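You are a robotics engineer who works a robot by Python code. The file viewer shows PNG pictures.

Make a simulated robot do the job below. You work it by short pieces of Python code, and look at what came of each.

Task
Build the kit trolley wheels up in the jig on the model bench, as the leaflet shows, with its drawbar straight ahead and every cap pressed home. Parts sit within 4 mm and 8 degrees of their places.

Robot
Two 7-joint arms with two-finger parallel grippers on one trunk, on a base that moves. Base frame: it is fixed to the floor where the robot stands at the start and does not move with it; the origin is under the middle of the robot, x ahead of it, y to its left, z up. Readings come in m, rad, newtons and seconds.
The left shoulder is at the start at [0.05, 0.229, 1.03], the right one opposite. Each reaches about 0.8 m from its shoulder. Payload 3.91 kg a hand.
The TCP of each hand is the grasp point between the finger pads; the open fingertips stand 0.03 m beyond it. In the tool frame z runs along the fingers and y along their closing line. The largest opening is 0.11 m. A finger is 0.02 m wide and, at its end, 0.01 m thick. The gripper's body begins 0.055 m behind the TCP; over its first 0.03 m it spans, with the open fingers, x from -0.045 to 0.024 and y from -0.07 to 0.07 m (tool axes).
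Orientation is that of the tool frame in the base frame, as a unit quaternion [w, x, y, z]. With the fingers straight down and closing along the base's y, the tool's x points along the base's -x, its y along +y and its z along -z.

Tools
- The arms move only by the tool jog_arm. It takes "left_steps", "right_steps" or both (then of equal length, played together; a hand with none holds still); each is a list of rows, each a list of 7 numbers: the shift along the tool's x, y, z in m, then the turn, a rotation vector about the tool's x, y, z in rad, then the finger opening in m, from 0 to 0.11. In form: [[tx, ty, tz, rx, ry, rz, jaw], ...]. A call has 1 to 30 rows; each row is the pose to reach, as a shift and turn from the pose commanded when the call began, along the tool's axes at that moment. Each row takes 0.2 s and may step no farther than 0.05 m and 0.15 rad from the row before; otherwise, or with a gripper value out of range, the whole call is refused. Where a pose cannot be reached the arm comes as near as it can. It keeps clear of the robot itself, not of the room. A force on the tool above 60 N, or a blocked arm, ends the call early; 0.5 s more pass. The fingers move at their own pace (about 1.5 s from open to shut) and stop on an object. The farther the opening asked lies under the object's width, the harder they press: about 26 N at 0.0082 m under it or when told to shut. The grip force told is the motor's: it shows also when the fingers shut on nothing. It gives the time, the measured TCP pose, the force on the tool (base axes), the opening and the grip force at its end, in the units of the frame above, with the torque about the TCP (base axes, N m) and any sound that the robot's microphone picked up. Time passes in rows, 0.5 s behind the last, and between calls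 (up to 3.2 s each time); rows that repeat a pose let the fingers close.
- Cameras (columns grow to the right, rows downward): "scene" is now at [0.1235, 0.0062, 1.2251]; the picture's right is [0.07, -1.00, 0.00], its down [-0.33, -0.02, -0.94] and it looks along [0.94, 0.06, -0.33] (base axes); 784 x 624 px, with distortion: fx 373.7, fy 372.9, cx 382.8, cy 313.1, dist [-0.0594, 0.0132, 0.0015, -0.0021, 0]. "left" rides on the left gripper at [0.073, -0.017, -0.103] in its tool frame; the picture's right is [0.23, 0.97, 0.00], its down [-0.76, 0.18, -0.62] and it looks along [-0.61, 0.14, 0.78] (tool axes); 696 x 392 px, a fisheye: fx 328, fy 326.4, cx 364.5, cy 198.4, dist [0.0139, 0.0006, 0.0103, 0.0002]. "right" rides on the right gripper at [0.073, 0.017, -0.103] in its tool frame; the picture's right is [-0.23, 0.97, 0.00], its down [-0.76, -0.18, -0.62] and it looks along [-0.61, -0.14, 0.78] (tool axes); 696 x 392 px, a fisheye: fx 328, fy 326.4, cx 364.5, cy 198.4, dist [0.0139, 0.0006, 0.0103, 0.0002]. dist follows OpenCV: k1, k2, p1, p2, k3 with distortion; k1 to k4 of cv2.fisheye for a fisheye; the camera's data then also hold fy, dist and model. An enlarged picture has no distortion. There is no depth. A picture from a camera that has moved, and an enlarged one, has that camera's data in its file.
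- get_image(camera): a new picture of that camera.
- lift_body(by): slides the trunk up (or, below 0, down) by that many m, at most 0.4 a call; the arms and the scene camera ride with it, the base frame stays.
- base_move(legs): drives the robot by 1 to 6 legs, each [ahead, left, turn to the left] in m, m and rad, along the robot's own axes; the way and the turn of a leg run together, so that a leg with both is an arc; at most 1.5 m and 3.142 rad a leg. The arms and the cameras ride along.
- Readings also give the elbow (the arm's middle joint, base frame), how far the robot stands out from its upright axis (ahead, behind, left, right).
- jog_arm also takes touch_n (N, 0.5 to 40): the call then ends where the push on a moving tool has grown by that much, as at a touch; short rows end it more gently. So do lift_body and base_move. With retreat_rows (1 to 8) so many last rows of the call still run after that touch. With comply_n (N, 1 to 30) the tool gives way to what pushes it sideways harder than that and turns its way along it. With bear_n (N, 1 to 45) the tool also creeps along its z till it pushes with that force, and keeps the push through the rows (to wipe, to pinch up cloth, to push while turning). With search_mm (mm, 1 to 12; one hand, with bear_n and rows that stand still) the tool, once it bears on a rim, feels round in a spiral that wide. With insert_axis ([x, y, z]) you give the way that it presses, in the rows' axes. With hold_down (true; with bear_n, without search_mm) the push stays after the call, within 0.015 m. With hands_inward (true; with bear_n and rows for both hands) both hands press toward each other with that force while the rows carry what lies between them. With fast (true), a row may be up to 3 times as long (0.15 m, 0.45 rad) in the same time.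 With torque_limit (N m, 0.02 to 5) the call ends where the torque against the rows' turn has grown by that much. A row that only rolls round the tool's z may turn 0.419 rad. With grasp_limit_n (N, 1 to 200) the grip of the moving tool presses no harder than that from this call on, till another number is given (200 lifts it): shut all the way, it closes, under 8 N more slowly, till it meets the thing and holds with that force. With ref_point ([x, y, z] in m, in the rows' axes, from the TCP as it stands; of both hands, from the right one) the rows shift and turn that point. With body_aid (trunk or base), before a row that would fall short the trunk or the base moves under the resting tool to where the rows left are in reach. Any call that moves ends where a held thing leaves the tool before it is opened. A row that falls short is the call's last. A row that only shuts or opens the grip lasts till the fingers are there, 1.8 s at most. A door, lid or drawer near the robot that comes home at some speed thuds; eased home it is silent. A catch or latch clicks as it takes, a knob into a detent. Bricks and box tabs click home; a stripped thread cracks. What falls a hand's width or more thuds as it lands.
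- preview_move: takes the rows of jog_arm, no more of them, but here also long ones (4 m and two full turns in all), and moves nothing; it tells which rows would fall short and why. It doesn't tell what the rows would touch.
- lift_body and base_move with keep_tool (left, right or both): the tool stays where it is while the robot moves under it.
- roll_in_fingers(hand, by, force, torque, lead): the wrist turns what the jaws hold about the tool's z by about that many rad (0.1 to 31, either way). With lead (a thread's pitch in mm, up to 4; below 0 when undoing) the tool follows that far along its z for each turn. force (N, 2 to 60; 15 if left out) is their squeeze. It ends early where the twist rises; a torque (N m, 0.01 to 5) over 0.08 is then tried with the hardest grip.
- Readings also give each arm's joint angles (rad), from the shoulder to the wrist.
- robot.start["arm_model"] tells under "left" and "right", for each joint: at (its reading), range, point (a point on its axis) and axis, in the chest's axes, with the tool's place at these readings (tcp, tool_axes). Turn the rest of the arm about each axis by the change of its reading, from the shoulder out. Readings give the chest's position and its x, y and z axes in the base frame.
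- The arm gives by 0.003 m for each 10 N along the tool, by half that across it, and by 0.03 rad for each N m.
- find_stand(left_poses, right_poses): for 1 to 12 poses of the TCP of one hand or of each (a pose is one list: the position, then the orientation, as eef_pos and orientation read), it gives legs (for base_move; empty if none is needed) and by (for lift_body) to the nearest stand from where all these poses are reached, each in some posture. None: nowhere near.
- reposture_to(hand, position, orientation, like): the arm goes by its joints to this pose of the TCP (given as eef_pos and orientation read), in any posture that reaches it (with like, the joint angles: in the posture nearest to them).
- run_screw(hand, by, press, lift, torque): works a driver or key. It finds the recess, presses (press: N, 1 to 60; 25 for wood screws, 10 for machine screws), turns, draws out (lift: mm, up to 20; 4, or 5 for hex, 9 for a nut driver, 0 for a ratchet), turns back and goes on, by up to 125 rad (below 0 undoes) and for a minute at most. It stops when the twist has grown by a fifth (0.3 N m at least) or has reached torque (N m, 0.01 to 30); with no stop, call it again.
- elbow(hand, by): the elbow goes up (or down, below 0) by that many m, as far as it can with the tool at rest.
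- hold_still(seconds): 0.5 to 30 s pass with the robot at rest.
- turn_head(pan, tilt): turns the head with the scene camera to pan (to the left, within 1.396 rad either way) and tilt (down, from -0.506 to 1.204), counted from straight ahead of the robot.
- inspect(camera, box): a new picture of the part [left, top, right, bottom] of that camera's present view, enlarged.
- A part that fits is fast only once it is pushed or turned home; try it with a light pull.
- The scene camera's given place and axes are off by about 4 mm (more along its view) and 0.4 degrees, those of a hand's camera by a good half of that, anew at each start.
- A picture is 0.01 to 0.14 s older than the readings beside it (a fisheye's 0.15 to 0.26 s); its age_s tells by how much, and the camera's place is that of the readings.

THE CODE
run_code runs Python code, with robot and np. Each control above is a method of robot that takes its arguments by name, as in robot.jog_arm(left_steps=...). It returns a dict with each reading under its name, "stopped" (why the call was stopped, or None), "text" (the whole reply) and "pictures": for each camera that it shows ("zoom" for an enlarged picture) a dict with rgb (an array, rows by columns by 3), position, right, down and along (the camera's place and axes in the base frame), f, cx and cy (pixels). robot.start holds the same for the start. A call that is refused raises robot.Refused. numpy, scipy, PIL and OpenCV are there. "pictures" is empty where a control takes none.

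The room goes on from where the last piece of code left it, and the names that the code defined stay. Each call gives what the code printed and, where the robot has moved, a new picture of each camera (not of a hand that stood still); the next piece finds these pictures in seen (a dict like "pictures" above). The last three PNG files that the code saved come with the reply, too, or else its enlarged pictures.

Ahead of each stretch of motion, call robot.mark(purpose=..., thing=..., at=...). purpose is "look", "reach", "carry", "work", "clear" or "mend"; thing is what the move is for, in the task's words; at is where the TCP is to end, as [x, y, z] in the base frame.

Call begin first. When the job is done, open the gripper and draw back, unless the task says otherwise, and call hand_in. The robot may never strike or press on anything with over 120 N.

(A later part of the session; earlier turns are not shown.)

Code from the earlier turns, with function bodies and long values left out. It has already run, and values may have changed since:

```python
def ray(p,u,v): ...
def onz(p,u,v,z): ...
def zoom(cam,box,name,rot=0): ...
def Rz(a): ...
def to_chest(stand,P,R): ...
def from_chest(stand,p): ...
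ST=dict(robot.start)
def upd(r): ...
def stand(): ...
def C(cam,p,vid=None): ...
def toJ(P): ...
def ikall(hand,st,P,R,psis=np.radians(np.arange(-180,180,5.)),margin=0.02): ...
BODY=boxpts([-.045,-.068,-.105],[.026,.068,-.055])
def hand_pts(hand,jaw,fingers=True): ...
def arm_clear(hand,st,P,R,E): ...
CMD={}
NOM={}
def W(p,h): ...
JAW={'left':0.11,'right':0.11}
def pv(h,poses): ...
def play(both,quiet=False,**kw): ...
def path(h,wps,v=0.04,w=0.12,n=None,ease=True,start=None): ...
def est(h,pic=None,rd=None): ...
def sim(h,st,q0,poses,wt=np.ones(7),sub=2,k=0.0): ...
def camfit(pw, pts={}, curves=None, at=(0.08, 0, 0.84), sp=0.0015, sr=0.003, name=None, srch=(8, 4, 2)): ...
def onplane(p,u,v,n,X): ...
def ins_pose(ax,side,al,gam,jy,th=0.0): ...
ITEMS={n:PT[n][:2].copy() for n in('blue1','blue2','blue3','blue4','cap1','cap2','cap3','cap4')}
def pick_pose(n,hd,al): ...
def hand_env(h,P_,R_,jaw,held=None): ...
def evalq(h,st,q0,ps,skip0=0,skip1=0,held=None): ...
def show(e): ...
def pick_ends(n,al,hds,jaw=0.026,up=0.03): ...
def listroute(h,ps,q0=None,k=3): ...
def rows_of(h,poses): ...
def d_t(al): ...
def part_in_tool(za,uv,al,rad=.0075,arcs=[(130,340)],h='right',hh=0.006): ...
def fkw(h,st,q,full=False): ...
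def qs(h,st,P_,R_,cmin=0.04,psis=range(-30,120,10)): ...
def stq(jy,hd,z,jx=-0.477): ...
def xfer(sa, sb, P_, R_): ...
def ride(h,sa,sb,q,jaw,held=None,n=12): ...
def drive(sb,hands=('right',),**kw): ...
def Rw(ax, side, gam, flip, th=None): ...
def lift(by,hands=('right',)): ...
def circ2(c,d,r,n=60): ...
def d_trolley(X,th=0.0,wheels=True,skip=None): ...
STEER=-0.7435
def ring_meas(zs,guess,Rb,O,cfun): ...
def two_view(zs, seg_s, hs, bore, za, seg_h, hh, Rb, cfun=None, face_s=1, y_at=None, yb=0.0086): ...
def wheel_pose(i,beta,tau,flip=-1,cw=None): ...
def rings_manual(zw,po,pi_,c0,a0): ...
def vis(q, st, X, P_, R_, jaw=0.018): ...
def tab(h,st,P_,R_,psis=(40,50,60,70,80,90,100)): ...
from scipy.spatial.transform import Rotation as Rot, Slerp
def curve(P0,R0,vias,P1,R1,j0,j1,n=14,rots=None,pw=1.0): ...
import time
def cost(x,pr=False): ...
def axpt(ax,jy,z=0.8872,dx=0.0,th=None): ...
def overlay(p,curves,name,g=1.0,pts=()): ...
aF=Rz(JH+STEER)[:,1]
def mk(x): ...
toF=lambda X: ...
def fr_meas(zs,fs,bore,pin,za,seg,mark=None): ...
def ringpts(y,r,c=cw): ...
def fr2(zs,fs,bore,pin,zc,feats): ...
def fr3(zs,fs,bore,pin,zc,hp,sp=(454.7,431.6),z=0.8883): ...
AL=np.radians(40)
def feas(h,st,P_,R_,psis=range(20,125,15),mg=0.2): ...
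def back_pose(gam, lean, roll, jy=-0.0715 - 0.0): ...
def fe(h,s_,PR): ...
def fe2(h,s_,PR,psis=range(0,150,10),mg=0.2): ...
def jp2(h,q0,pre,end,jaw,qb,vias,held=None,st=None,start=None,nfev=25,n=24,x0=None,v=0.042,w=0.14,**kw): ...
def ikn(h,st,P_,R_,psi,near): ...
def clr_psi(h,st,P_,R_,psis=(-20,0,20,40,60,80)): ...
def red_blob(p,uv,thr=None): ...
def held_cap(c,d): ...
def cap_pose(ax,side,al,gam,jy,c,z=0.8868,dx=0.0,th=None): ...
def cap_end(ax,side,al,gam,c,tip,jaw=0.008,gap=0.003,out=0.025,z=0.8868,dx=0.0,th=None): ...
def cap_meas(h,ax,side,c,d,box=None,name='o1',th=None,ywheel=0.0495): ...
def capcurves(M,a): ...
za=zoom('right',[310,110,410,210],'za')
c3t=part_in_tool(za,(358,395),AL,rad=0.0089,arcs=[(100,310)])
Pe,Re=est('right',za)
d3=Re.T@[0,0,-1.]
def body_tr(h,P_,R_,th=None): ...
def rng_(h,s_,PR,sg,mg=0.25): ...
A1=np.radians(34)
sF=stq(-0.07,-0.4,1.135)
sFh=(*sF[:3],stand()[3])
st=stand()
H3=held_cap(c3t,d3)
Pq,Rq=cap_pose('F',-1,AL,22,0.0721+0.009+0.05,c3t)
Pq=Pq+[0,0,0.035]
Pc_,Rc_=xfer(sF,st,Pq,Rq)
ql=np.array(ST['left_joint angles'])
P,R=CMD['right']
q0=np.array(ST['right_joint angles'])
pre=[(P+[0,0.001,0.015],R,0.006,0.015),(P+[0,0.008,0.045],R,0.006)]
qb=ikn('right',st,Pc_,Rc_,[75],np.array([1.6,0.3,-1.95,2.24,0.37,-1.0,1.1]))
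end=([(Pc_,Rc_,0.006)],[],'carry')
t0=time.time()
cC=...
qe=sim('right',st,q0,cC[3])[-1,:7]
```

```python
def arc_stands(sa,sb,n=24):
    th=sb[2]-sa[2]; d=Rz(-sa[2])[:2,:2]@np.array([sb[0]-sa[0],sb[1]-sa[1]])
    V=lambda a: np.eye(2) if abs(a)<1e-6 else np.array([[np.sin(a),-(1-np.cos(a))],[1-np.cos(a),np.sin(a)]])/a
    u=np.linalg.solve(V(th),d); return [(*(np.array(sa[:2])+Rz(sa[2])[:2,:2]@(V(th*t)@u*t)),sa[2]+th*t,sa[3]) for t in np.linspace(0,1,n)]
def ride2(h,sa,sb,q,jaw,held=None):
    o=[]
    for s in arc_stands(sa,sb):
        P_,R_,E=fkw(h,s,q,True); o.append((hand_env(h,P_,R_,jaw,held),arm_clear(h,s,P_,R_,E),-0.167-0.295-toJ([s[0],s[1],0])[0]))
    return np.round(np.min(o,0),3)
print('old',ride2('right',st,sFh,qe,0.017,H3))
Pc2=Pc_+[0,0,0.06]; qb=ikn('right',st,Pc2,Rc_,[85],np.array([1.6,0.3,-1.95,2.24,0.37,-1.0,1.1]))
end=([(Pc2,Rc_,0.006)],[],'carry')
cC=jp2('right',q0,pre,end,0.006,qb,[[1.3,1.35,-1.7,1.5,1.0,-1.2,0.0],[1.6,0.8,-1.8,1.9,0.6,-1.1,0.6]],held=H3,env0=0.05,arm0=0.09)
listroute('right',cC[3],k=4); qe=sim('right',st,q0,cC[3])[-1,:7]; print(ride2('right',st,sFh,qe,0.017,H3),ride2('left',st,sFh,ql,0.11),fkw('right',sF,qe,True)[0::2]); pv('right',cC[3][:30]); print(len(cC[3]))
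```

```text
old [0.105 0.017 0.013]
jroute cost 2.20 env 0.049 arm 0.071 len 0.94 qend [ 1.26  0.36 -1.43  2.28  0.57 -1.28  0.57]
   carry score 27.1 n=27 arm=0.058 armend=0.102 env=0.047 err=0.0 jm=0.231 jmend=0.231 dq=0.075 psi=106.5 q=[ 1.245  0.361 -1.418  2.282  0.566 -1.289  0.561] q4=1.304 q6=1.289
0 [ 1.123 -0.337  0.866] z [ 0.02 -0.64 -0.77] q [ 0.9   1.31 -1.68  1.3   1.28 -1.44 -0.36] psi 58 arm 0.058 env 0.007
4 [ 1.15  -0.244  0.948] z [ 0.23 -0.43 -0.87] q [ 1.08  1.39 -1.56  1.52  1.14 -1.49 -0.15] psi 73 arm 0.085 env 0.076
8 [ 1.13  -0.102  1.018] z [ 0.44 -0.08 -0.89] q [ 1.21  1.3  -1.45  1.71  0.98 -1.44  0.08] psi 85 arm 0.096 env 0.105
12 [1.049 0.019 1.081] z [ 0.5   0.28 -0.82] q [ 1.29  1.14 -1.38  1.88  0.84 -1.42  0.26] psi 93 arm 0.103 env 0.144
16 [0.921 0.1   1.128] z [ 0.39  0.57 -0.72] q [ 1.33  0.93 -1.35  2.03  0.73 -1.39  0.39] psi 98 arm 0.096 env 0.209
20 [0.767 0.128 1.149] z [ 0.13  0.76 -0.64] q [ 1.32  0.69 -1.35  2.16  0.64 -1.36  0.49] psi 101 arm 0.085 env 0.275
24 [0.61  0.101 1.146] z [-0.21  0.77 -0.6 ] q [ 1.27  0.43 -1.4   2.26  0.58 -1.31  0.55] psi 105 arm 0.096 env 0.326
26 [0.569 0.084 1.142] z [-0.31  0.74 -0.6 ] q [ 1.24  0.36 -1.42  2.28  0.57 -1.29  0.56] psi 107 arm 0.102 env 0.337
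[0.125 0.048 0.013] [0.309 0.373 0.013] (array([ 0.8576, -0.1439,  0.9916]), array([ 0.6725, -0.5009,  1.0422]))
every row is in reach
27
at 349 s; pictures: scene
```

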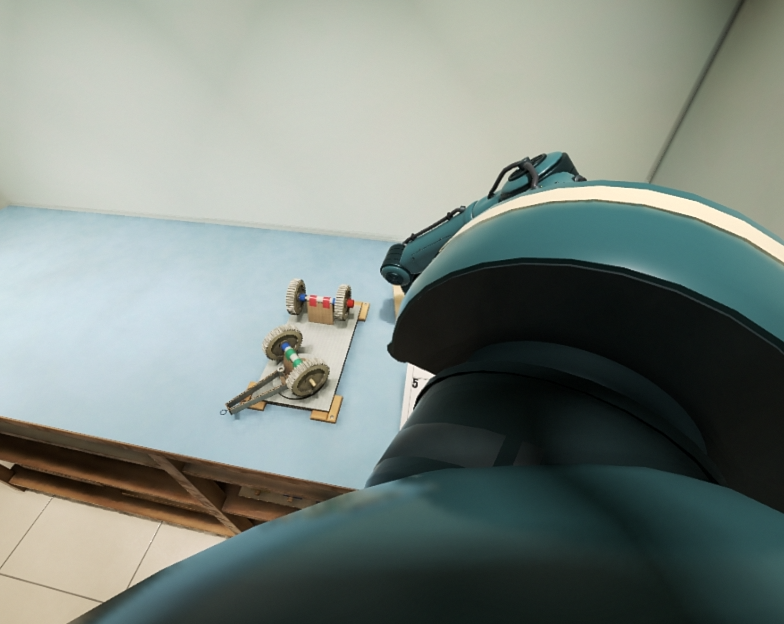

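```python
print(robot.start['text'][:2500])
found=[]
for k,v in list(globals().items()):
    if isinstance(v,dict):
        if 'rgb' in v and 'position' in v: found.append((k,v))
        elif 'pictures' in v and isinstance(v['pictures'],dict):
            for kk,vv in v['pictures'].items(): found.append((k+'.'+kk,vv))
        else:
            for kk,vv in v.items():
                if isinstance(vv,dict) and 'rgb' in vv: found.append((k+'.'+str(kk),vv))
for k,v in found:
    if v.get('model'): print(k,v['rgb'].shape,np.round(v['position'],2),np.round(v['along'],2))
```

```text
time_s: 0.0
left_eef_pos: [0.4821, 0.2197, 1.1657]
left_orientation: [0.0, -0.001, 1.0, 0.0]
left_force: [-0.3, -0.4, 0.2]
left_ft_torque: [0.02, -0.03, -0.02]
left_width: 0.1099
left_grasp_force: 0.0
left_joint angles: [2.332, 0.51, -1.792, 1.096, 2.101, -2.011, 0.632]
left_elbow: [0.2558, 0.3611, 1.2171]
right_eef_pos: [0.4147, -0.1589, 1.0969]
right_orientation: [0.001, 0.0, 1.0, -0.001]
right_force: [-0.3, 0.3, -0.5]
right_ft_torque: [0.03, 0.01, 0.01]
right_width: 0.1099
right_grasp_force: 0.1
right_joint angles: [2.032, 0.621, -1.36, 1.613, -1.138, 2.011, -2.012]
right_elbow: [0.2853, -0.393, 1.1509]
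trunk travel left (down, up): [-0.25, 0.253]
robot x, y, heading: [0.0014, -0.0011, -0.001]
stands out: [0.53, 0.295, 0.431, 0.461]
chest position: [-0.0006, -0.0007, 1.0296]
chest axes: [[1.0, 0.0, 0.0], [0.0, 1.0, 0.0], [0.0, 0.0, 1.0]]
head pan, tilt: [0.066, 0.333]
seen.scene (624, 784, 3) [ 0.57 -0.24  1.44] [ 0.69  0.08 -0.72]
seen.right (392, 696, 3) [ 1.11 -0.33  0.98] [ 0.15 -0.03 -0.99]
seen.left (392, 696, 3) [0.48 0.18 1.5 ] [ 0.15  0.61 -0.78]
S0.scene (624, 784, 3) [0.12 0.01 1.23] [ 0.94  0.06 -0.33]
S0.right (392, 696, 3) [ 0.34 -0.14  1.2 ] [ 0.61 -0.14 -0.78]
S0.left (392, 696, 3) [0.41 0.2  1.27] [ 0.61  0.14 -0.78]
sc (624, 784, 3) [0.12 0.01 1.23] [ 0.94  0.06 -0.33]
ST.scene (624, 784, 3) [0.12 0.01 1.23] [ 0.94  0.06 -0.33]
ST.right (392, 696, 3) [ 0.34 -0.14  1.2 ] [ 0.61 -0.14 -0.78]
ST.left (392, 696, 3) [0.41 0.2  1.27] [ 0.61  0.14 -0.78]
S1.scene (624, 784, 3) [ 0.51 -0.06  1.36] [ 0.67 -0.17 -0.72]
S1.right (392, 696, 3) [ 0.77 -0.08  1.38] [ 0.62  0.04 -0.78]
S1.left (392, 696, 3) [0.73 0.27 1.45] [ 0.54  0.31 -0.78]
S.scene (624, 784, 3) [ 0.51 -0.06  1.36] [ 0.67 -0.17 -0.72]
S.right (392, 696, 3) [ 0.77 -0.08  1.38] [ 0.62  0.04 -0.78]
S.left (392, 696, 3) [0.73 0.27 1.45] [ 0.54  0.31 -0.78]
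rd.scene (624, 784, 3) [0.12 0.01 1.23] [ 0.94  0.06 -0.33]
rd.right (392, 696, 3) [ 0.34 -0.14  1.2 ] [ 0.61 -0.14 -0.78]
rd.left (392, 696, 3) [0.41 0.2  1.27] [ 0.61  0.14 -0.78]
s0 (624, 784, 3) [0.13 0.01 1.22] [ 0.94  0.06 -0.32]
s1 (624, 784, 3) [ 0.51 -0.06  1.36] [ 0.68 -0.18 -0.72]
r1 (392, 696, 3) [ 0.77 -0.08  1.38] [ 0.62  0.04 -0.78]
l1 (392, 696, 3) [0.73 0.27 1.45] [ 0.54  0.31 -0.78]
r0 (392, 696, 3) [ 0.34 -0.14  1.2 ] [ 0.61 -0.14 -0.78]
S2.scene (624, 784, 3) [ 0.56 -0.27  1.4 ] [ 0.69  0.08 -0.72]
S2.right (392, 696, 3) [ 0.74 -0.06  1.42] [ 0.4   0.48 -0.78]
S2.left (392, 696, 3) [0.46 0.15 1.49] [ 0.14  0.61 -0.78]
RD2.scene (624, 784, 3) [0.12 0.01 1.23] [ 0.94  0.06 -0.33]
RD2.right (392, 696, 3) [ 0.34 -0.14  1.2 ] [ 0.61 -0.14 -0.78]
RD2.left (392, 696, 3) [0.41 0.2  1.27] [ 0.61  0.14 -0.78]
S3.scene (624, 784, 3) [ 0.56 -0.27  1.41] [ 0.69  0.08 -0.72]
S3.right (392, 696, 3) [ 1.29 -0.31  1.04] [-0.49  0.39 -0.78]
S3.left (392, 696, 3) [0.46 0.15 1.49] [ 0.14  0.61 -0.78]
RD3.scene (624, 784, 3) [0.12 0.01 1.23] [ 0.94  0.06 -0.33]
RD3.right (392, 696, 3) [ 0.34 -0.14  1.2 ] [ 0.61 -0.14 -0.78]
RD3.left (392, 696, 3) [0.41 0.2  1.27] [ 0.61  0.14 -0.78]
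RD5.scene (624, 784, 3) [0.12 0.01 1.23] [ 0.94  0.06 -0.33]
RD5.right (392, 696, 3) [ 0.34 -0.14  1.2 ] [ 0.61 -0.14 -0.78]
RD5.left (392, 696, 3) [0.41 0.2  1.27] [ 0.61  0.14 -0.78]
RD6.scene (624, 784, 3) [0.12 0.01 1.23] [ 0.94  0.06 -0.33]
RD6.right (392, 696, 3) [ 0.34 -0.14  1.2 ] [ 0.61 -0.14 -0.78]
RD6.left (392, 696, 3) [0.41 0.2  1.27] [ 0.61  0.14 -0.78]
RD7.scene (624, 784, 3) [0.12 0.01 1.23] [ 0.94  0.06 -0.33]
RD7.right (392, 696, 3) [ 0.34 -0.14  1.2 ] [ 0.61 -0.14 -0.78]
RD7.left (392, 696, 3) [0.41 0.2  1.27] [ 0.61  0.14 -0.78]
RD8.scene (624, 784, 3) [0.12 0.01 1.23] [ 0.94  0.06 -0.33]
RD8.right (392, 696, 3) [ 0.34 -0.14  1.2 ] [ 0.61 -0.14 -0.78]
RD8.left (392, 696, 3) [0.41 0.2  1.27] [ 0.61  0.14 -0.78]
RD9.scene (624, 784, 3) [0.12 0.01 1.23] [ 0.94  0.06 -0.33]
RD9.right (392, 696, 3) [ 0.34 -0.14  1.2 ] [ 0.61 -0.14 -0.78]
RD9.left (392, 696, 3) [0.41 0.2  1.27] [ 0.61  0.14 -0.78]
RD10.scene (624, 784, 3) [0.12 0.01 1.23] [ 0.94  0.06 -0.33]
RD10.right (392, 696, 3) [ 0.34 -0.14  1.2 ] [ 0.61 -0.14 -0.78]
RD10.left (392, 696, 3) [0.41 0.2  1.27] [ 0.61  0.14 -0.78]
RD11.scene (624, 784, 3) [0.12 0.01 1.23] [ 0.94  0.06 -0.33]
RD11.right (392, 696, 3) [ 0.34 -0.14  1.2 ] [ 0.61 -0.14 -0.78]
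RD11.left (392, 696, 3) [0.41 0.2  1.27] [ 0.61  0.14 -0.78]
pA (624, 784, 3) [0.13 0.01 1.22] [ 0.94  0.06 -0.32]
full (392, 696, 3) [ 1.18 -0.56  1.02] [-0.06  0.14 -0.99]
at 349 s; pictures: none, as the robot has not moved
```

```python
pf=dict(seen['right']); Pw_=np.array([0.929,-0.066,0.941]); Rw_=Rw('F',-1,np.radians(-0.9),-1)
pf['position']=Pw_+Rw_@NOM['right'][0]; pf['right'],pf['down'],pf['along']=[Rw_@v for v in NOM['right'][1:]]
nl=Rz(1.108)[:,1]; B=np.array([0.4795,-0.2772,0])
for nm,uv in (('knee',(597,120)),('knee tip',(566,100)),('lower',(690,205)),('upper',(640,25)),('upper end',(592,58)),('base',(680,125))):
    o,d=ray(pf,*uv); print(nm,np.round(d,2),[np.round((onplane(pf,*uv,nl,B+off*nl)-B)@Rz(1.108),3) for off in (-0.08,0)])
```

```text
knee [-0.71 -0.06 -0.7 ] [array([ 0.167, -0.08 ,  0.701]), array([0.118, 0.   , 0.608])]
knee tip [-0.63 -0.04 -0.77] [array([ 0.176, -0.08 ,  0.627]), array([0.128, 0.   , 0.513])]
lower [-0.9  -0.1  -0.42] [array([ 0.161, -0.08 ,  0.881]), array([0.109, 0.   , 0.837])]
upper [-0.61 -0.34 -0.71] [array([-0.077, -0.08 ,  0.518]), array([-0.193,  0.   ,  0.375])]
upper end [-0.61 -0.19 -0.77] [array([ 0.07, -0.08,  0.55]), array([-0.006, -0.   ,  0.415])]
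base [-0.8  -0.22 -0.55] [array([ 0.087, -0.08 ,  0.781]), array([0.015, 0.   , 0.71 ])]
at 349 s; pictures: none, as the robot has not moved
```

```python
sF=stq(-0.07,-0.4,1.135,-0.485); sFh=(*sF[:3],stand()[3]); ps=cC[3]
robot.mark(purpose='carry',thing='red cap',at=[float(v) for v in ps[-1][0]])
r=play({'right':ps})
qe=np.array(ST['right_joint angles']); rd_=ride2('right',stand(),(*sF[:3],stand()[3]),qe,0.017,H3); print(rd_,ST['right_width'])
CMD['left']=est('left')
if rd_[1]>0.035 and not r['stopped']:
    robot.mark(purpose='carry',thing='red cap',at=[float(v) for v in fkw('right',sFh,qe)[0]])
    r=drive((*sF[:3],stand()[3]),hands=('right','left'))
    r=upd(robot.turn_head(pan=0.5,tilt=0.8)); print(ST['stands out'])
```

```text
right P=[0.568  0.0842 1.1413] w=0.0170 g=26.1 F=[0.5, -0.3, -0.1] T=[0.0, 0.03, 0.0] q=[ 1.25  0.36 -1.42  2.28  0.57 -1.28  0.56] psi=106 armclr=0.103 zc=1.284 cmd=[0.5695 0.0844 1.142 ] dP=[-1.5 -0.2 -0.7] dR=[-0.001 -0.002  0.004]
[0.13  0.049 0.013] 0.017
right P=[ 0.8483 -0.1405  1.1391] w=0.0170 g=25.9 F=[-0.7, 0.1, 0.2] T=[-0.03, 0.01, -0.01] q=[ 1.25  0.36 -1.42  2.28  0.56 -1.28  0.56] psi=106 armclr=0.143 zc=1.284 cmd=[ 0.8452 -0.1391  1.142 ] dP=[ 3.1 -1.4 -2.9] dR=[ 0.    -0.002  0.003]
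    cut short: leg 1
left P=[ 1.0109 -0.0572  1.3947] w=0.1099 g=0.0 F=[-0.4, 0.0, 0.4] T=[0.0, 0.01, 0.01] q=[ 2.29  0.56 -1.78  1.2   2.08 -1.96  0.68] psi=79 armclr=0.383 zc=1.284 cmd=[ 1.0067 -0.0551  1.3947] dP=[ 4.2 -2.1  0. ] dR=[ 0.001 -0.002  0.002]
    cut short: leg 1
stand [ 0.4781 -0.0749 -0.392   1.2835] jig [-0.4902 -0.0691  0.    ]
[0.529, 0.295, 0.446, 0.382]
at 361 s; pictures: scene, right, left
```

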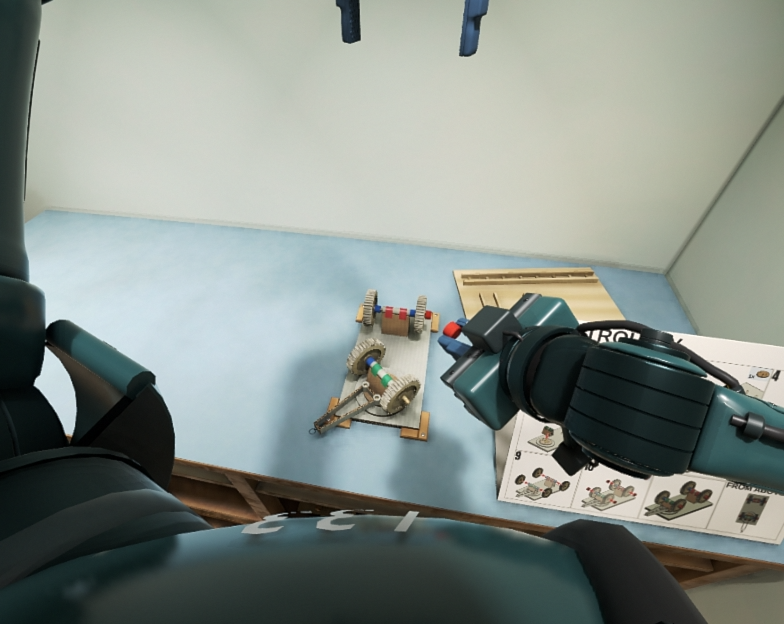

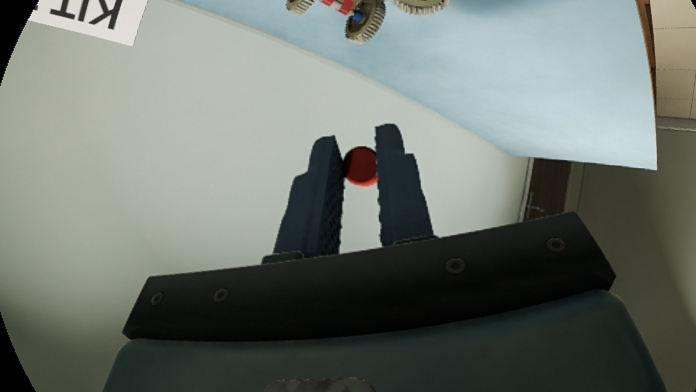

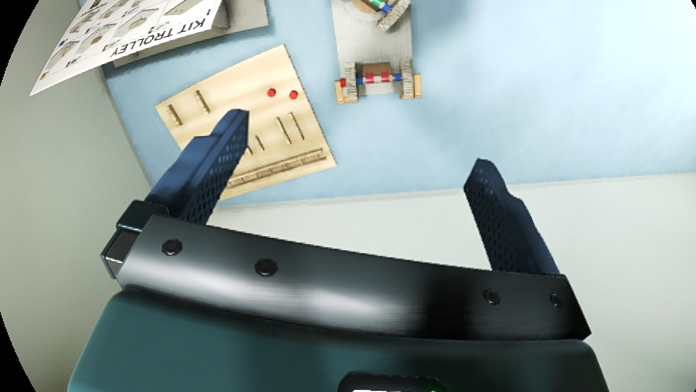

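```python
print({k:v for k,v in ST.items() if k not in('pictures','arm_model','text') and not k.startswith(('left_','right_'))})
print(r['text'])
zj=zoom('scene',[290,275,470,455],'zj'); fs=camfit(C('scene',zj),name='o1',srch=(16,8,4,2),sp=0.004,sr=0.006)
zk=zoom('scene',[480,400,784,580],'zk')
```

```text
{'stopped': None, 'time_s': 360.8, 'trunk travel left (down, up)': [-0.504, -0.001], 'robot x, y, heading': [0.4781, -0.0748, -0.392], 'stands out': [0.529, 0.295, 0.446, 0.382], 'chest position': [0.4811, -0.0746, 1.2835], 'chest axes': [[0.9236, -0.3833, 0.0], [0.3833, 0.9236, 0.0], [0.0, 0.0, 1.0]], 'head pan, tilt': [0.501, 0.801], "right joints allow a turn about the tool's z of": [2.793, -4.712], 'stopped in row 9 (right hand)': "the force on the tool changed by as much as was asked; the commanded pose now lies on the row's line, as far along as the tool got", 'stopped in row 7 (right hand)': "the force on the tool changed by as much as was asked; the commanded pose now lies on the row's line, as far along as the tool got", 'heard': 'snap', 'stopped in row 11 (right hand)': "the force on the tool changed by as much as was asked; the commanded pose now lies on the row's line, as far along as the tool got", 'stopped in row 15 (right hand)': "the force on the tool changed by as much as was asked; the commanded pose now lies on the row's line, as far along as the tool got", 'cut short': 'leg 1'}
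time_s: 360.8
left_eef_pos: [1.0106, -0.0569, 1.3948]
left_orientation: [0.0, 0.194, 0.981, 0.0]
left_force: [0.8, 0.4, 1.1]
left_ft_torque: [0.0, 0.0, -0.04]
left_width: 0.1099
left_grasp_force: 0.1
left_joint angles: [2.292, 0.562, -1.775, 1.201, 2.08, -1.962, 0.679]
left_elbow: [0.8613, 0.1759, 1.4611]
right_eef_pos: [0.8481, -0.1402, 1.1392]
right_orientation: [0.45, -0.408, 0.794, -0.005]
right_force: [0.1, 0.4, -0.2]
right_ft_torque: [-0.01, -0.02, -0.04]
right_width: 0.017
right_grasp_force: 25.9
right_joint angles: [1.246, 0.363, -1.422, 2.281, 0.565, -1.281, 0.56]
right_elbow: [0.6648, -0.5, 1.1904]
trunk travel left (down, up): [-0.504, -0.001]
robot x, y, heading: [0.4781, -0.0748, -0.392]
stands out: [0.529, 0.295, 0.446, 0.382]
chest position: [0.4811, -0.0746, 1.2835]
chest axes: [[0.9236, -0.3833, 0.0], [0.3833, 0.9236, 0.0], [0.0, 0.0, 1.0]]
head pan, tilt: [0.501, 0.801]
fit [-2.99 -0.02  2.85  0.91  3.47  0.31] n 274 med 0.05 in<1px 264 pts []
at 361 s; pictures: zj.png, o1.png, zk.png
```

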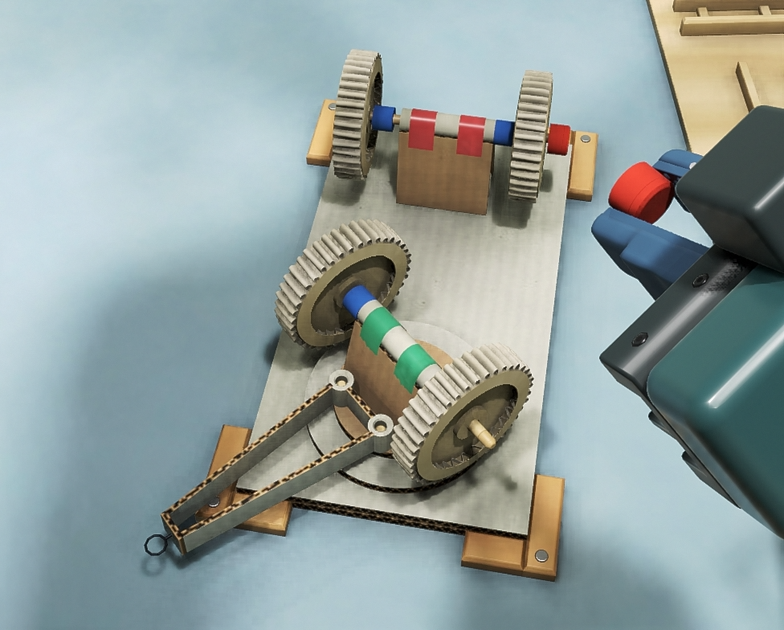

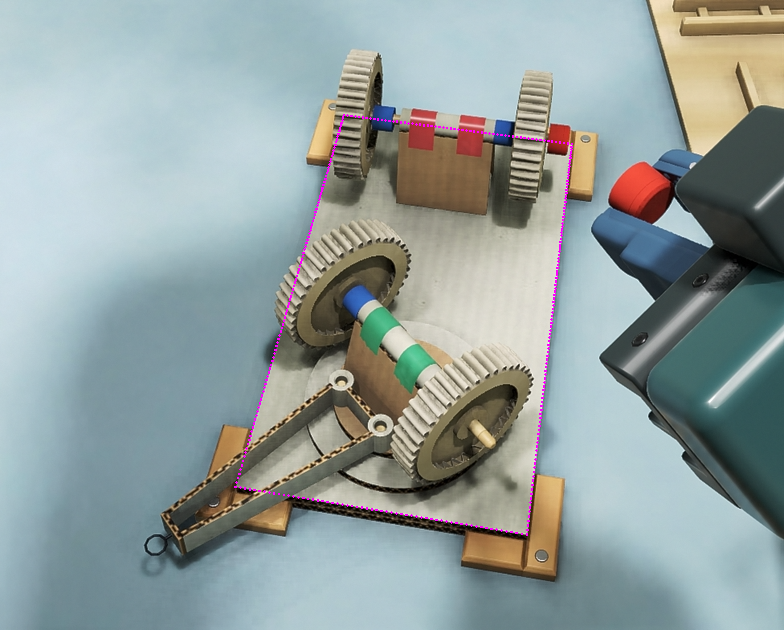

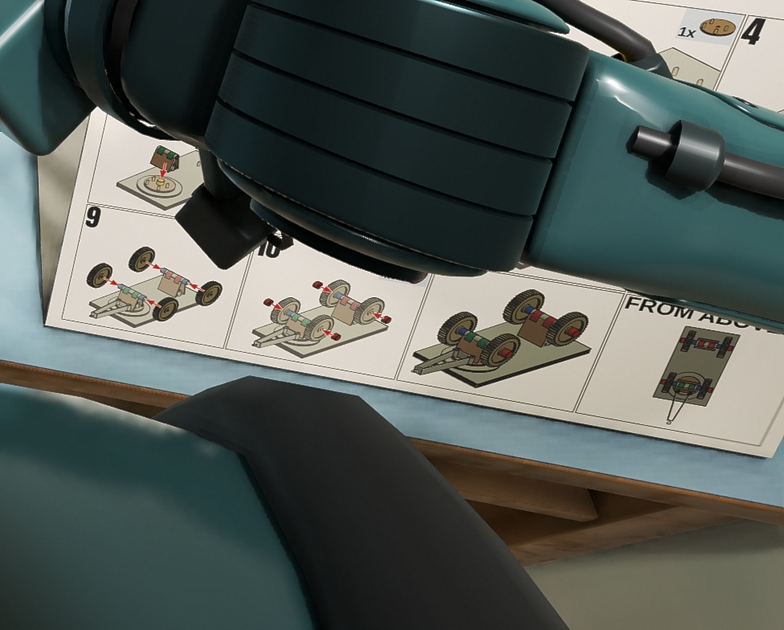

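```python
st=stand(); A1=np.radians(30)
for z in (1.2,1.17,1.14):
    s_=(*st[:3],z); print(z,'FR',rng_('right',s_,cap_pose('F',-1,AL,22,0.085,c3t),-1),'c1',[rng_('left',s_,pick_pose('cap1',np.radians(h_),A1),1) for h_ in (-80,-70)],'c2',[rng_('left',s_,pick_pose('cap2',np.radians(h_),AL),1) for h_ in (-70,-60)],'FL',[rng_('left',s_,ins_pose('F',1,AL,np.radians(g),0.085,STEER),1) for g in (20,35)])
s_=(*st[:3],1.16)
for h_ in (-70,-60): print(h_,qs('left',s_,*pick_pose('cap2',np.radians(h_),AL),psis=range(0,170,10)),clr_psi('left',s_,*pick_pose('cap2',np.radians(h_),AL),psis=(40,60,80,100,120)),round(1000*body_tr('left',*pick_pose('cap2',np.radians(h_),AL))))
for p in (60,80,100):
    for PR in (pick_pose('cap2',np.radians(-65),AL),ins_pose('F',1,AL,np.radians(30),0.085,STEER),ins_pose('F',1,AL,np.radians(30),0.07,0)):
        Q,E,PS,d=ikall('left',s_,*PR,psis=np.radians([p])); print(p,np.round(Q,2).tolist(),np.round(E[:1],2))
fl=W(seen['left'],'left'); zl=zoom('left',[240,50,340,130],'zl')
```

```text
1.2 FR 0.39[59..170] c1 ['0.61--', '0.59[50..160]'] c2 ['0.59[50..170]', '0.57[59..160]'] FL ['0.55[59..119]', '0.54[59..140]']
1.17 FR 0.38[59..170] c1 ['0.60--', '0.59[50..160]'] c2 ['0.58[50..170]', '0.56[59..160]'] FL ['0.54[59..119]', '0.53[59..130]']
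1.14 FR 0.37[50..170] c1 ['0.59[50..170]', '0.58[50..160]'] c2 ['0.57[50..170]', '0.56[59..160]'] FL ['0.53[59..119]', '0.52[59..130]']
-70 d=0.573 [50..160] [ 1.6  0.2 -2.3  0.8 -0.5  0.4 -0.7] c103 [50..160] [ 1.6  0.2 -2.3  0.8  2.6 -0.4  2.4] c103 [102, 103, 103, 103, 102] 32
-60 d=0.561 [50..160] [ 1.6  0.2 -2.3  0.9 -0.9  0.3 -0.2] c81 [150..160] [ 0.9  0.1 -0.6  0.9  0.7 -1.   2.8] c79 [80, 80, 80, 80, 80] 30
60 [[1.53, 0.24, -2.15, 0.9, 2.17, -0.41, 2.8], [1.53, 0.24, -2.15, 0.9, -0.97, 0.41, -0.34]] [[0.91 0.05 1.14]]
60 [[1.6, 1.02, -2.2, 1.19, -0.23, 1.23, 0.49]] [[0.87 0.29 1.15]]
60 [[-0.58, 1.73, -0.08, 2.02, -0.01, 0.25, 0.57]] [[0.77 0.38 1.19]]
80 [[1.39, 0.29, -1.79, 0.9, 1.75, -0.56, 2.92], [1.39, 0.29, -1.79, 0.9, -1.39, 0.56, -0.22]] [[0.91 0.07 1.1 ]]
80 [[1.23, 1.08, -1.58, 1.19, 2.56, -1.31, -2.46], [1.23, 1.08, -1.58, 1.19, -0.58, 1.31, 0.68]] [[0.85 0.3  1.11]]
80 [[-0.54, 1.44, 0.07, 2.02, 2.15, -0.4, -1.72], [-0.54, 1.44, 0.07, 2.02, -0.99, 0.4, 1.42]] [[0.73 0.4  1.12]]
100 [[1.23, 0.3, -1.43, 0.9, 1.43, -0.71, 2.93], [1.23, 0.3, -1.43, 0.9, -1.71, 0.71, -0.21]] [[0.9  0.08 1.06]]
100 [[0.86, 1.03, -0.96, 1.19, 2.25, -1.44, -2.31], [0.86, 1.03, -0.96, 1.19, -0.89, 1.44, 0.83]] [[0.84 0.3  1.05]]
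100 [[-0.42, 1.15, 0.15, 2.02, 1.78, -0.68, -1.5], [-0.42, 1.15, 0.15, 2.02, -1.36, 0.68, 1.64]] [[0.69 0.39 1.04]]
at 361 s; pictures: zl.png
```

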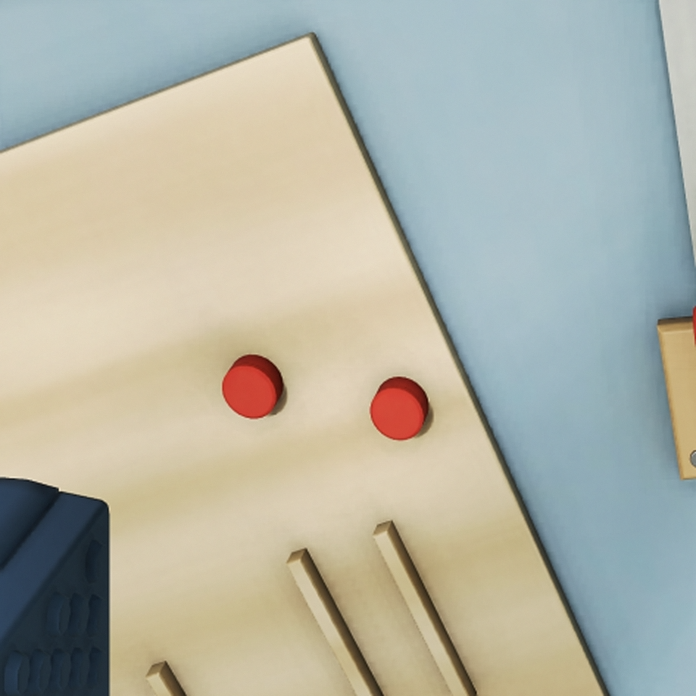

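```python
pl=W(zl,'left'); print(onz(pl,251,390,0.8406),onz(pl,398,411,0.8406),ITEMS)
qe=np.array(ST['right_joint angles']); print(ride('right',stand(),(*stand()[:3],1.15),qe,0.017,H3))
robot.mark(purpose='carry',thing='red cap',at=[float(v) for v in CMD['right'][0]+[0,0,1.15-stand()[3]]])
r=lift(1.15-stand()[3],hands=('right','left')); print(r['stopped'],ST['stands out'],stand())
for h in ('right','left'): CMD[h]=(est(h)[0]*0.5+CMD[h][0]*0.5,CMD[h][1])
```

```text
[ 1.1359 -0.2804  0.8406] [ 1.1507 -0.234   0.8406] {'cap1': array([ 1.153 , -0.2358]), 'cap2': array([ 1.1368, -0.2818])}
[0.0893 0.1447]
right P=[ 0.8477 -0.1395  1.0073] w=0.0170 g=25.5 F=[0.2, -0.3, 0.0] T=[-0.01, 0.01, -0.01] q=[ 1.25  0.36 -1.42  2.28  0.57 -1.28  0.56] psi=106 armclr=0.144 zc=1.150 cmd=[ 0.8452 -0.1391  1.0083] dP=[ 2.5 -0.4 -1. ] dR=[-0.001 -0.002  0.004]
left P=[ 1.0087 -0.0577  1.2634] w=0.1099 g=0.0 F=[0.5, -0.6, -0.3] T=[0.01, 0.01, 0.0] q=[ 2.29  0.56 -1.77  1.2   2.08 -1.96  0.68] psi=80 armclr=0.360 zc=1.150 cmd=[ 1.0067 -0.0551  1.261 ] dP=[ 2.  -2.6  2.4] dR=[-0.001 -0.003  0.002]
None [0.529, 0.295, 0.445, 0.382] (0.4781, -0.0748, -0.392, 1.1498)
at 363 s; pictures: scene, right, left
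```

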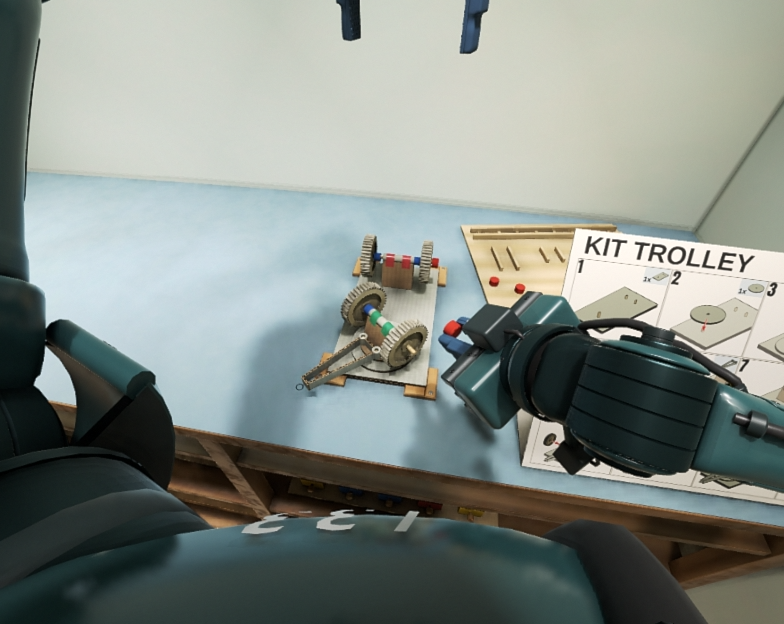

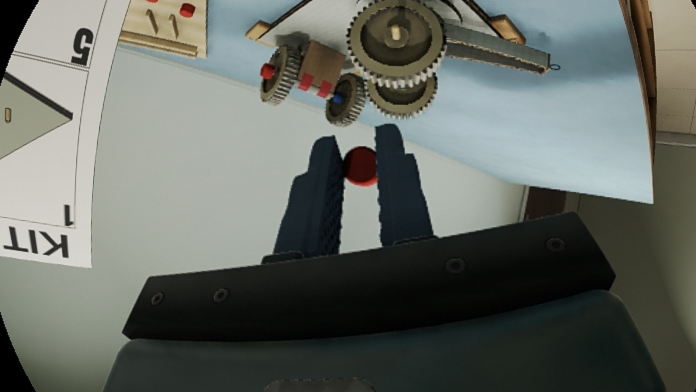

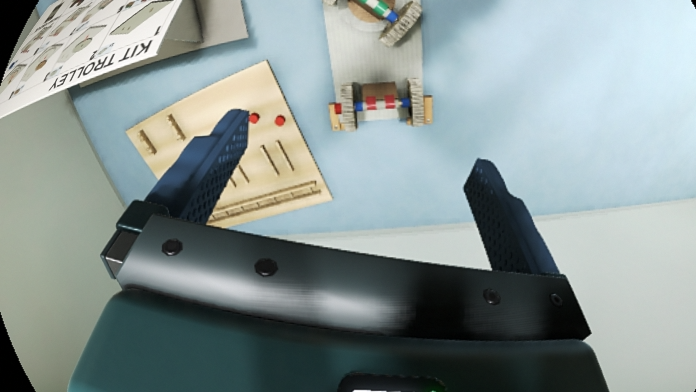

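```python
st=stand()
def all_pts(h,st,q,jaw):
    P_,R_,E=fkw(h,st,q,True); s=1 if h=='left' else -1; S=from_chest(st,[0.05,s*0.229,0]); Wr=P_-0.19*R_[:,2]; t=np.linspace(0,1,9)[:,None]
    X,r_=hand_pts(h,jaw); k=np.r_[np.arange(0,len(BODY),6),np.arange(len(BODY),len(BODY)+5),np.arange(len(BODY)+5,len(X),25)]
    return np.vstack([S+t*(E-S),E+t*(Wr-E),X[k]@R_.T+P_]),np.r_[np.full(9,0.062),np.linspace(0.06,0.052,9),r_[k]]
def between(st,ql,qr,jl=0.03,jr=0.02):
    A,ra=all_pts('left',st,ql,jl); B,rb=all_pts('right',st,qr,jr)
    return float((np.linalg.norm(A[:,None]-B[None],axis=2)-ra[:,None]-rb[None]).min())
def both_check(pl_,pr_,st=None):
    st=st or stand(); n=max(len(pl_),len(pr_)); pl_=list(pl_)+[pl_[-1]]*(n-len(pl_)); pr_=list(pr_)+[pr_[-1]]*(n-len(pr_))
    ol=sim('left',st,ST['left_joint angles'],pl_); orr=sim('right',st,ST['right_joint angles'],pr_)
    return [round(between(st,ol[i,:7],orr[i,:7],pl_[i][2],pr_[i][2]),3) for i in range(0,n,2)]
GFR=22
wps,after,lab=cap_end('F',-1,AL,GFR,c3t,0.0721,jaw=0.006,out=0.022,dx=0.0007,z=0.887)
P,R=CMD['right']; JAW['right']=0.006
prs=path('right',curve(P,R,[wps[0][0]+[-0.012,-0.012,0.03]],wps[0][0],wps[0][1],0.006,0.006,n=6)+wps[1:],v=0.025)
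qr=np.array(ST['right_joint angles']); print(len(prs),show(evalq('right',st,qr,prs+after,0,7,H3)))
ql=np.array(ST['left_joint angles']); Pl,Rl=CMD['left']
end=pick_ends('cap2',AL,[-68],jaw=0.028,up=0.03)[0]
qb=ikn('left',st,*end[0][0][:2],[70],np.array([1.5,0.24,-2.0,0.9,-0.97,0.41,-0.34])); print(qb)
t0=time.time()
cL=jp2('left',ql,[(Pl+[0,0,-0.001],Rl,0.11)],end,0.028,qb,[ql+(qb-ql)/3,ql+(qb-ql)*2/3],env0=0.05,arm0=0.07,w=0.145); print(time.time()-t0)
listroute('left',cL[3],k=3); print(both_check(cL[3],prs))
```

```text
10 n=11 arm=0.085 armend=0.085 env=0.043 err=0.0 jm=0.247 jmend=0.608 dq=0.062 psi=109.932 q=[ 1.068  0.208 -1.572  1.905  0.311 -1.046  0.544] q4=1.905 q6=1.046
[ 1.585   0.319  -1.9588  0.9852 -1.1428  0.5792 -0.2942]
jroute cost 1.32 env 0.050 arm 0.070 len 0.48 qend [ 1.78  0.17 -2.47  0.99 -0.34  0.41 -0.68]
   ('cap2', -68) score 45.4 n=33 arm=0.07 armend=0.099 env=0.05 err=0.0 jm=0.088 jmend=0.133 dq=0.104 psi=42.931 q=[ 1.64   0.159 -2.432  0.89  -0.352  0.375 -0.746] q4=0.89 q6=0.306
21.357581853866577
0 [ 1.012 -0.064  1.251] z [ 0.05  0.01 -1.  ] q [ 2.28  0.56 -1.78  1.24  2.03 -1.92  0.66] psi 78 arm 0.346 env 0.188
3 [ 1.044 -0.104  1.198] z [ 0.38  0.05 -0.92] q [ 2.24  0.53 -1.84  1.46  1.73 -1.65  0.57] psi 72 arm 0.262 env 0.145
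6 [ 1.079 -0.139  1.163] z [ 0.64 -0.01 -0.77] q [ 2.19  0.51 -1.92  1.58  1.42 -1.41  0.45] psi 67 arm 0.195 env 0.123
9 [ 1.108 -0.173  1.139] z [ 0.79 -0.14 -0.6 ] q [ 2.13  0.49 -2.01  1.64  1.11 -1.18  0.33] psi 64 arm 0.140 env 0.086
12 [ 1.128 -0.206  1.118] z [ 0.84 -0.3  -0.44] q [ 2.08  0.46 -2.1   1.63  0.81 -0.97  0.19] psi 60 arm 0.099 env 0.059
15 [ 1.14  -0.235  1.092] z [ 0.82 -0.47 -0.34] q [ 2.02  0.43 -2.19  1.58  0.54 -0.75  0.05] psi 57 arm 0.075 env 0.065
18 [ 1.145 -0.259  1.06 ] z [ 0.73 -0.6  -0.32] q [ 1.97  0.39 -2.27  1.5   0.3  -0.54 -0.1 ] psi 53 arm 0.070 env 0.060
21 [ 1.145 -0.274  1.021] z [ 0.61 -0.7  -0.37] q [ 1.91  0.34 -2.34  1.39  0.08 -0.32 -0.25] psi 49 arm 0.080 env 0.070
24 [ 1.143 -0.28   0.977] z [ 0.47 -0.73 -0.49] q [ 1.86  0.29 -2.41  1.26 -0.11 -0.07 -0.4 ] psi 45 arm 0.093 env 0.059
27 [ 1.138 -0.276  0.936] z [ 0.34 -0.68 -0.66] q [ 1.82  0.23 -2.45  1.1  -0.26  0.2  -0.57] psi 42 arm 0.103 env 0.050
30 [ 1.132 -0.271  0.902] z [ 0.24 -0.6  -0.77] q [ 1.75  0.17 -2.46  0.97 -0.34  0.4  -0.69] psi 41 arm 0.104 env 0.035
32 [ 1.132 -0.271  0.889] z [ 0.24 -0.6  -0.77] q [ 1.72  0.17 -2.46  0.95 -0.34  0.39 -0.71] psi 41 arm 0.102 env 0.024
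[0.197, 0.199, 0.208, 0.199, 0.174, 0.162, 0.146, 0.126, 0.113, 0.107, 0.109, 0.114, 0.121, 0.131, 0.133, 0.126, 0.119]
at 363 s; pictures: none, as the robot has not moved
```

```python
t0=time.time()
cL2=jp2('left',ql,[(Pl+[0,0,-0.001],Rl,0.11)],end,0.028,qb,[ql+(qb-ql)/3+[0,0.2,0.3,-0.2,0,0,0],ql+(qb-ql)*2/3+[0,0.2,0.3,-0.2,0,0,0]],env0=0.07,arm0=0.09,w=0.145,jm0=0.3,nfev=40); print(time.time()-t0)
listroute('left',cL2[3],k=3); print(both_check(cL2[3],prs))
```

```text
jroute cost 1.63 env 0.057 arm 0.090 len 0.52 qend [ 1.73  0.23 -2.31  0.99 -0.64  0.45 -0.51]
   ('cap2', -68) score 38.7 n=34 arm=0.09 armend=0.099 env=0.057 err=0.0 jm=0.108 jmend=0.299 dq=0.135 psi=52.838 q=[ 1.587  0.21  -2.266  0.89  -0.667  0.412 -0.574] q4=0.89 q6=0.387
30.053065299987793
0 [ 1.016 -0.065  1.25 ] z [ 0.07 -0.   -1.  ] q [ 2.28  0.56 -1.78  1.23  2.03 -1.9   0.68] psi 78 arm 0.346 env 0.188
3 [ 1.069 -0.115  1.197] z [ 0.45 -0.05 -0.89] q [ 2.22  0.55 -1.85  1.45  1.68 -1.51  0.72] psi 72 arm 0.261 env 0.152
6 [ 1.108 -0.162  1.172] z [ 0.7  -0.2  -0.68] q [ 2.16  0.54 -1.92  1.56  1.32 -1.19  0.7 ] psi 69 arm 0.195 env 0.127
9 [ 1.131 -0.206  1.158] z [ 0.8  -0.38 -0.47] q [ 2.09  0.52 -1.99  1.59  0.96 -0.91  0.65] psi 67 arm 0.145 env 0.104
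12 [ 1.142 -0.242  1.143] z [ 0.78 -0.55 -0.31] q [ 2.01  0.5  -2.04  1.55  0.62 -0.67  0.55] psi 65 arm 0.111 env 0.080
15 [ 1.147 -0.269  1.119] z [ 0.7  -0.68 -0.24] q [ 1.94  0.47 -2.09  1.48  0.32 -0.47  0.42] psi 63 arm 0.094 env 0.072
18 [ 1.148 -0.286  1.085] z [ 0.6  -0.76 -0.25] q [ 1.88  0.43 -2.14  1.38  0.06 -0.29  0.26] psi 61 arm 0.090 env 0.080
21 [ 1.147 -0.295  1.044] z [ 0.49 -0.81 -0.33] q [ 1.83  0.39 -2.18  1.28 -0.16 -0.11  0.1 ] psi 58 arm 0.096 env 0.086
24 [ 1.144 -0.295  0.999] z [ 0.4  -0.79 -0.46] q [ 1.79  0.34 -2.22  1.17 -0.36  0.06 -0.09] psi 56 arm 0.103 env 0.077
27 [ 1.14  -0.287  0.954] z [ 0.31 -0.73 -0.61] q [ 1.75  0.29 -2.26  1.07 -0.52  0.25 -0.29] psi 53 arm 0.107 env 0.059
30 [ 1.132 -0.271  0.914] z [ 0.24 -0.6  -0.77] q [ 1.73  0.23 -2.31  0.99 -0.65  0.45 -0.51] psi 50 arm 0.106 env 0.047
33 [ 1.132 -0.271  0.889] z [ 0.24 -0.6  -0.77] q [ 1.67  0.22 -2.3   0.95 -0.65  0.43 -0.54] psi 51 arm 0.102 env 0.024
33 [ 1.132 -0.271  0.889] z [ 0.24 -0.6  -0.77] q [ 1.67  0.22 -2.3   0.95 -0.65  0.43 -0.54] psi 51 arm 0.102 env 0.024
[0.2, 0.224, 0.216, 0.191, 0.177, 0.181, 0.16, 0.147, 0.139, 0.137, 0.138, 0.141, 0.142, 0.14, 0.137, 0.132, 0.121]
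at 363 s; pictures: none, as the robot has not moved
```

```python
zj=zoom('scene',[290,225,470,405],'zj'); fs=camfit(C('scene',zj),srch=(12,8,4,2),sp=0.003,sr=0.005); fsF=fs
zsF=zoom('scene',[365,310,445,385],'zsF'); pF=fs(zsF); pF['rgb']=zsF['rgb']
overlay(pF,[circ2(axpt('F',-0.0721,0.887,0.0007),aF,0.0017,12),circ2(axpt('F',-0.0635,0.887,0.0007),aF,0.003,20),circ2(axpt('F',-0.058,0.8865,0.0007),aF,0.0352,90)],'o2')
pls=path('left',[p_ for p_ in cL2[3][:31]],v=0.045,w=0.149); print(len(pls), show(evalq('left',st,ql,pls)))
```

```text
fit [ -2.53  -0.07   3.46  -0.28 -11.7    0.37] n 264 med 0.10 in<1px 236 pts []
32 n=32 arm=0.09 armend=0.106 env=0.047 err=0.0 jm=0.111 jmend=0.266 dq=0.135 psi=50.501 q=[ 1.724  0.235 -2.3    0.986 -0.664  0.449 -0.5  ] q4=0.986 q6=0.449
at 363 s; pictures: zj.png, zsF.png, o2.png
```

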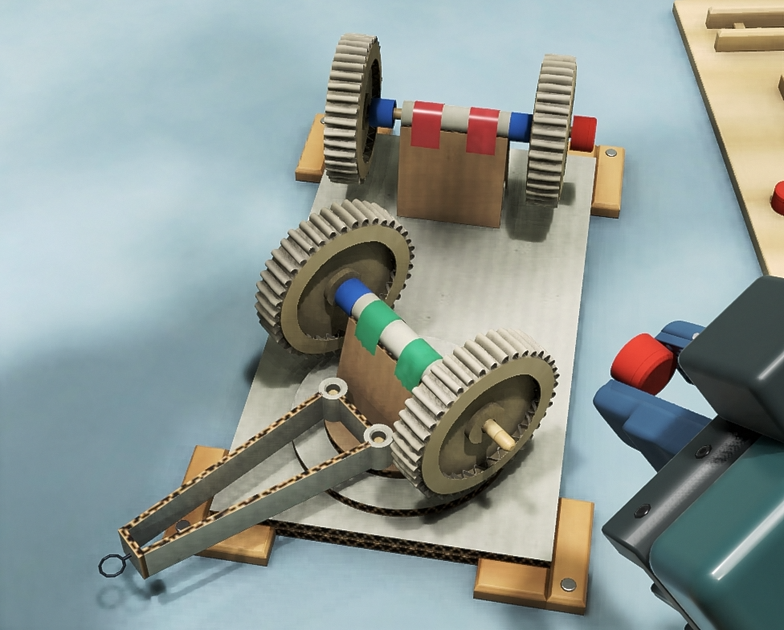

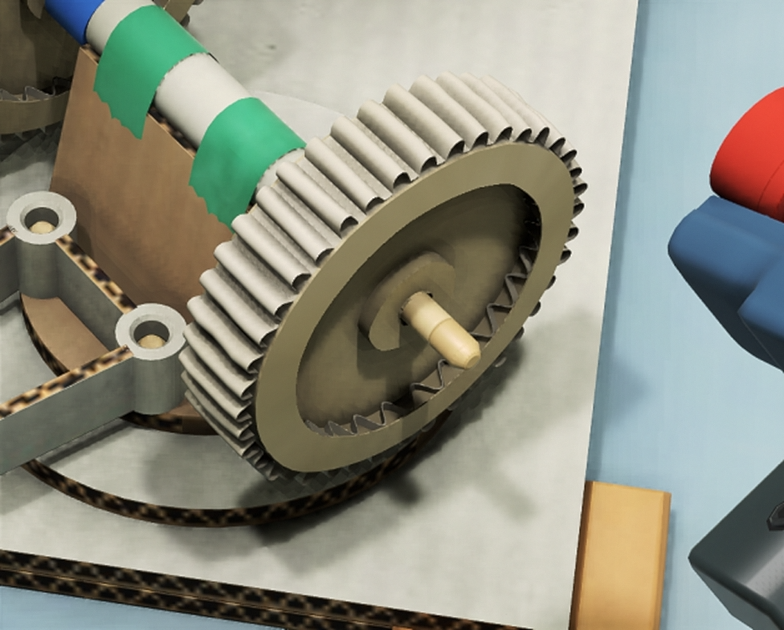

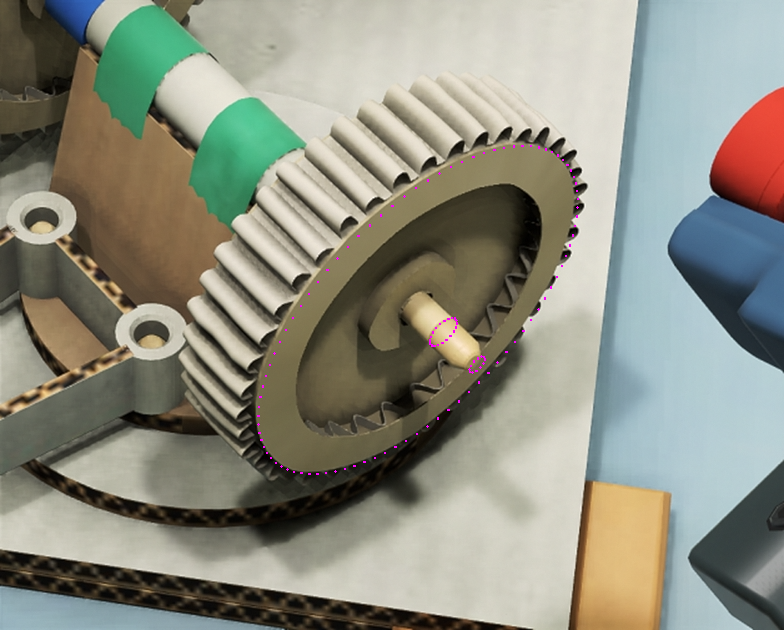

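```python
pls=path('left',[p_ for p_ in cL2[3][:31]],v=0.045,w=0.149,n=30,ease=False)
def steps(h,ps):
    ch=[CMD[h]]+[p_[:2] for p_ in ps]; return np.array([(np.linalg.norm(b[0]-a[0]),Rot.from_matrix(b[1]@a[1].T).magnitude()) for a,b in zip(ch[:-1],ch[1:])])
print(steps('left',pls).max(0),steps('left',pls)[-3:],pls[-1][0],pls[-1][2])
prs2=path('right',curve(P,R,[wps[0][0]+[-0.012,-0.012,0.03]],wps[0][0],wps[0][1],0.006,0.006,n=6)+wps[1:],v=0.014); print(len(prs2),min(both_check(pls,prs2)))
o=robot.preview_move(left_steps=rows_of('left',pls),right_steps=rows_of('right',prs2+[prs2[-1]]*(30-len(prs2)))); print(o['text'])
if 'every row' in o['text']:
    robot.mark(purpose='reach',thing='red cap (left hand), while the right carries its cap to the front right axle end',at=[float(v) for v in pls[-1][0]])
    r=play({'left':pls,'right':prs2})
    za=zoom('left',[290,90,430,230],'za')
```

```text
[0.0346 0.1441] [[0.0153 0.1441]
 [0.015  0.1441]
 [0.0152 0.1441]] [ 1.1325 -0.271   0.9137] 0.028
14 0.136
every row is in reach
left P=[ 1.1378 -0.2731  0.9136] w=0.0282 g=0.1 F=[-0.4, 0.6, 1.1] T=[0.01, -0.01, 0.02] q=[ 1.7   0.24 -2.27  0.97 -0.7   0.46 -0.49] psi=52 armclr=0.108 zc=1.151 cmd=[ 1.1325 -0.271   0.9137] dP=[ 5.3 -2.1 -0.1] dR=[-0.001 -0.006  0.001]
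right P=[ 0.8953 -0.1109  0.898 ] w=0.0170 g=25.7 F=[-0.1, 0.6, -0.1] T=[-0.01, 0.04, 0.02] q=[ 1.06  0.26 -1.57  1.97  0.3  -1.06  0.55] psi=109 armclr=0.091 zc=1.151 cmd=[ 0.8945 -0.11    0.8968] dP=[ 0.8 -0.9  1.2] dR=[-0.001 -0.002 -0.   ]
at 370 s; pictures: scene, right, left, za.png
```

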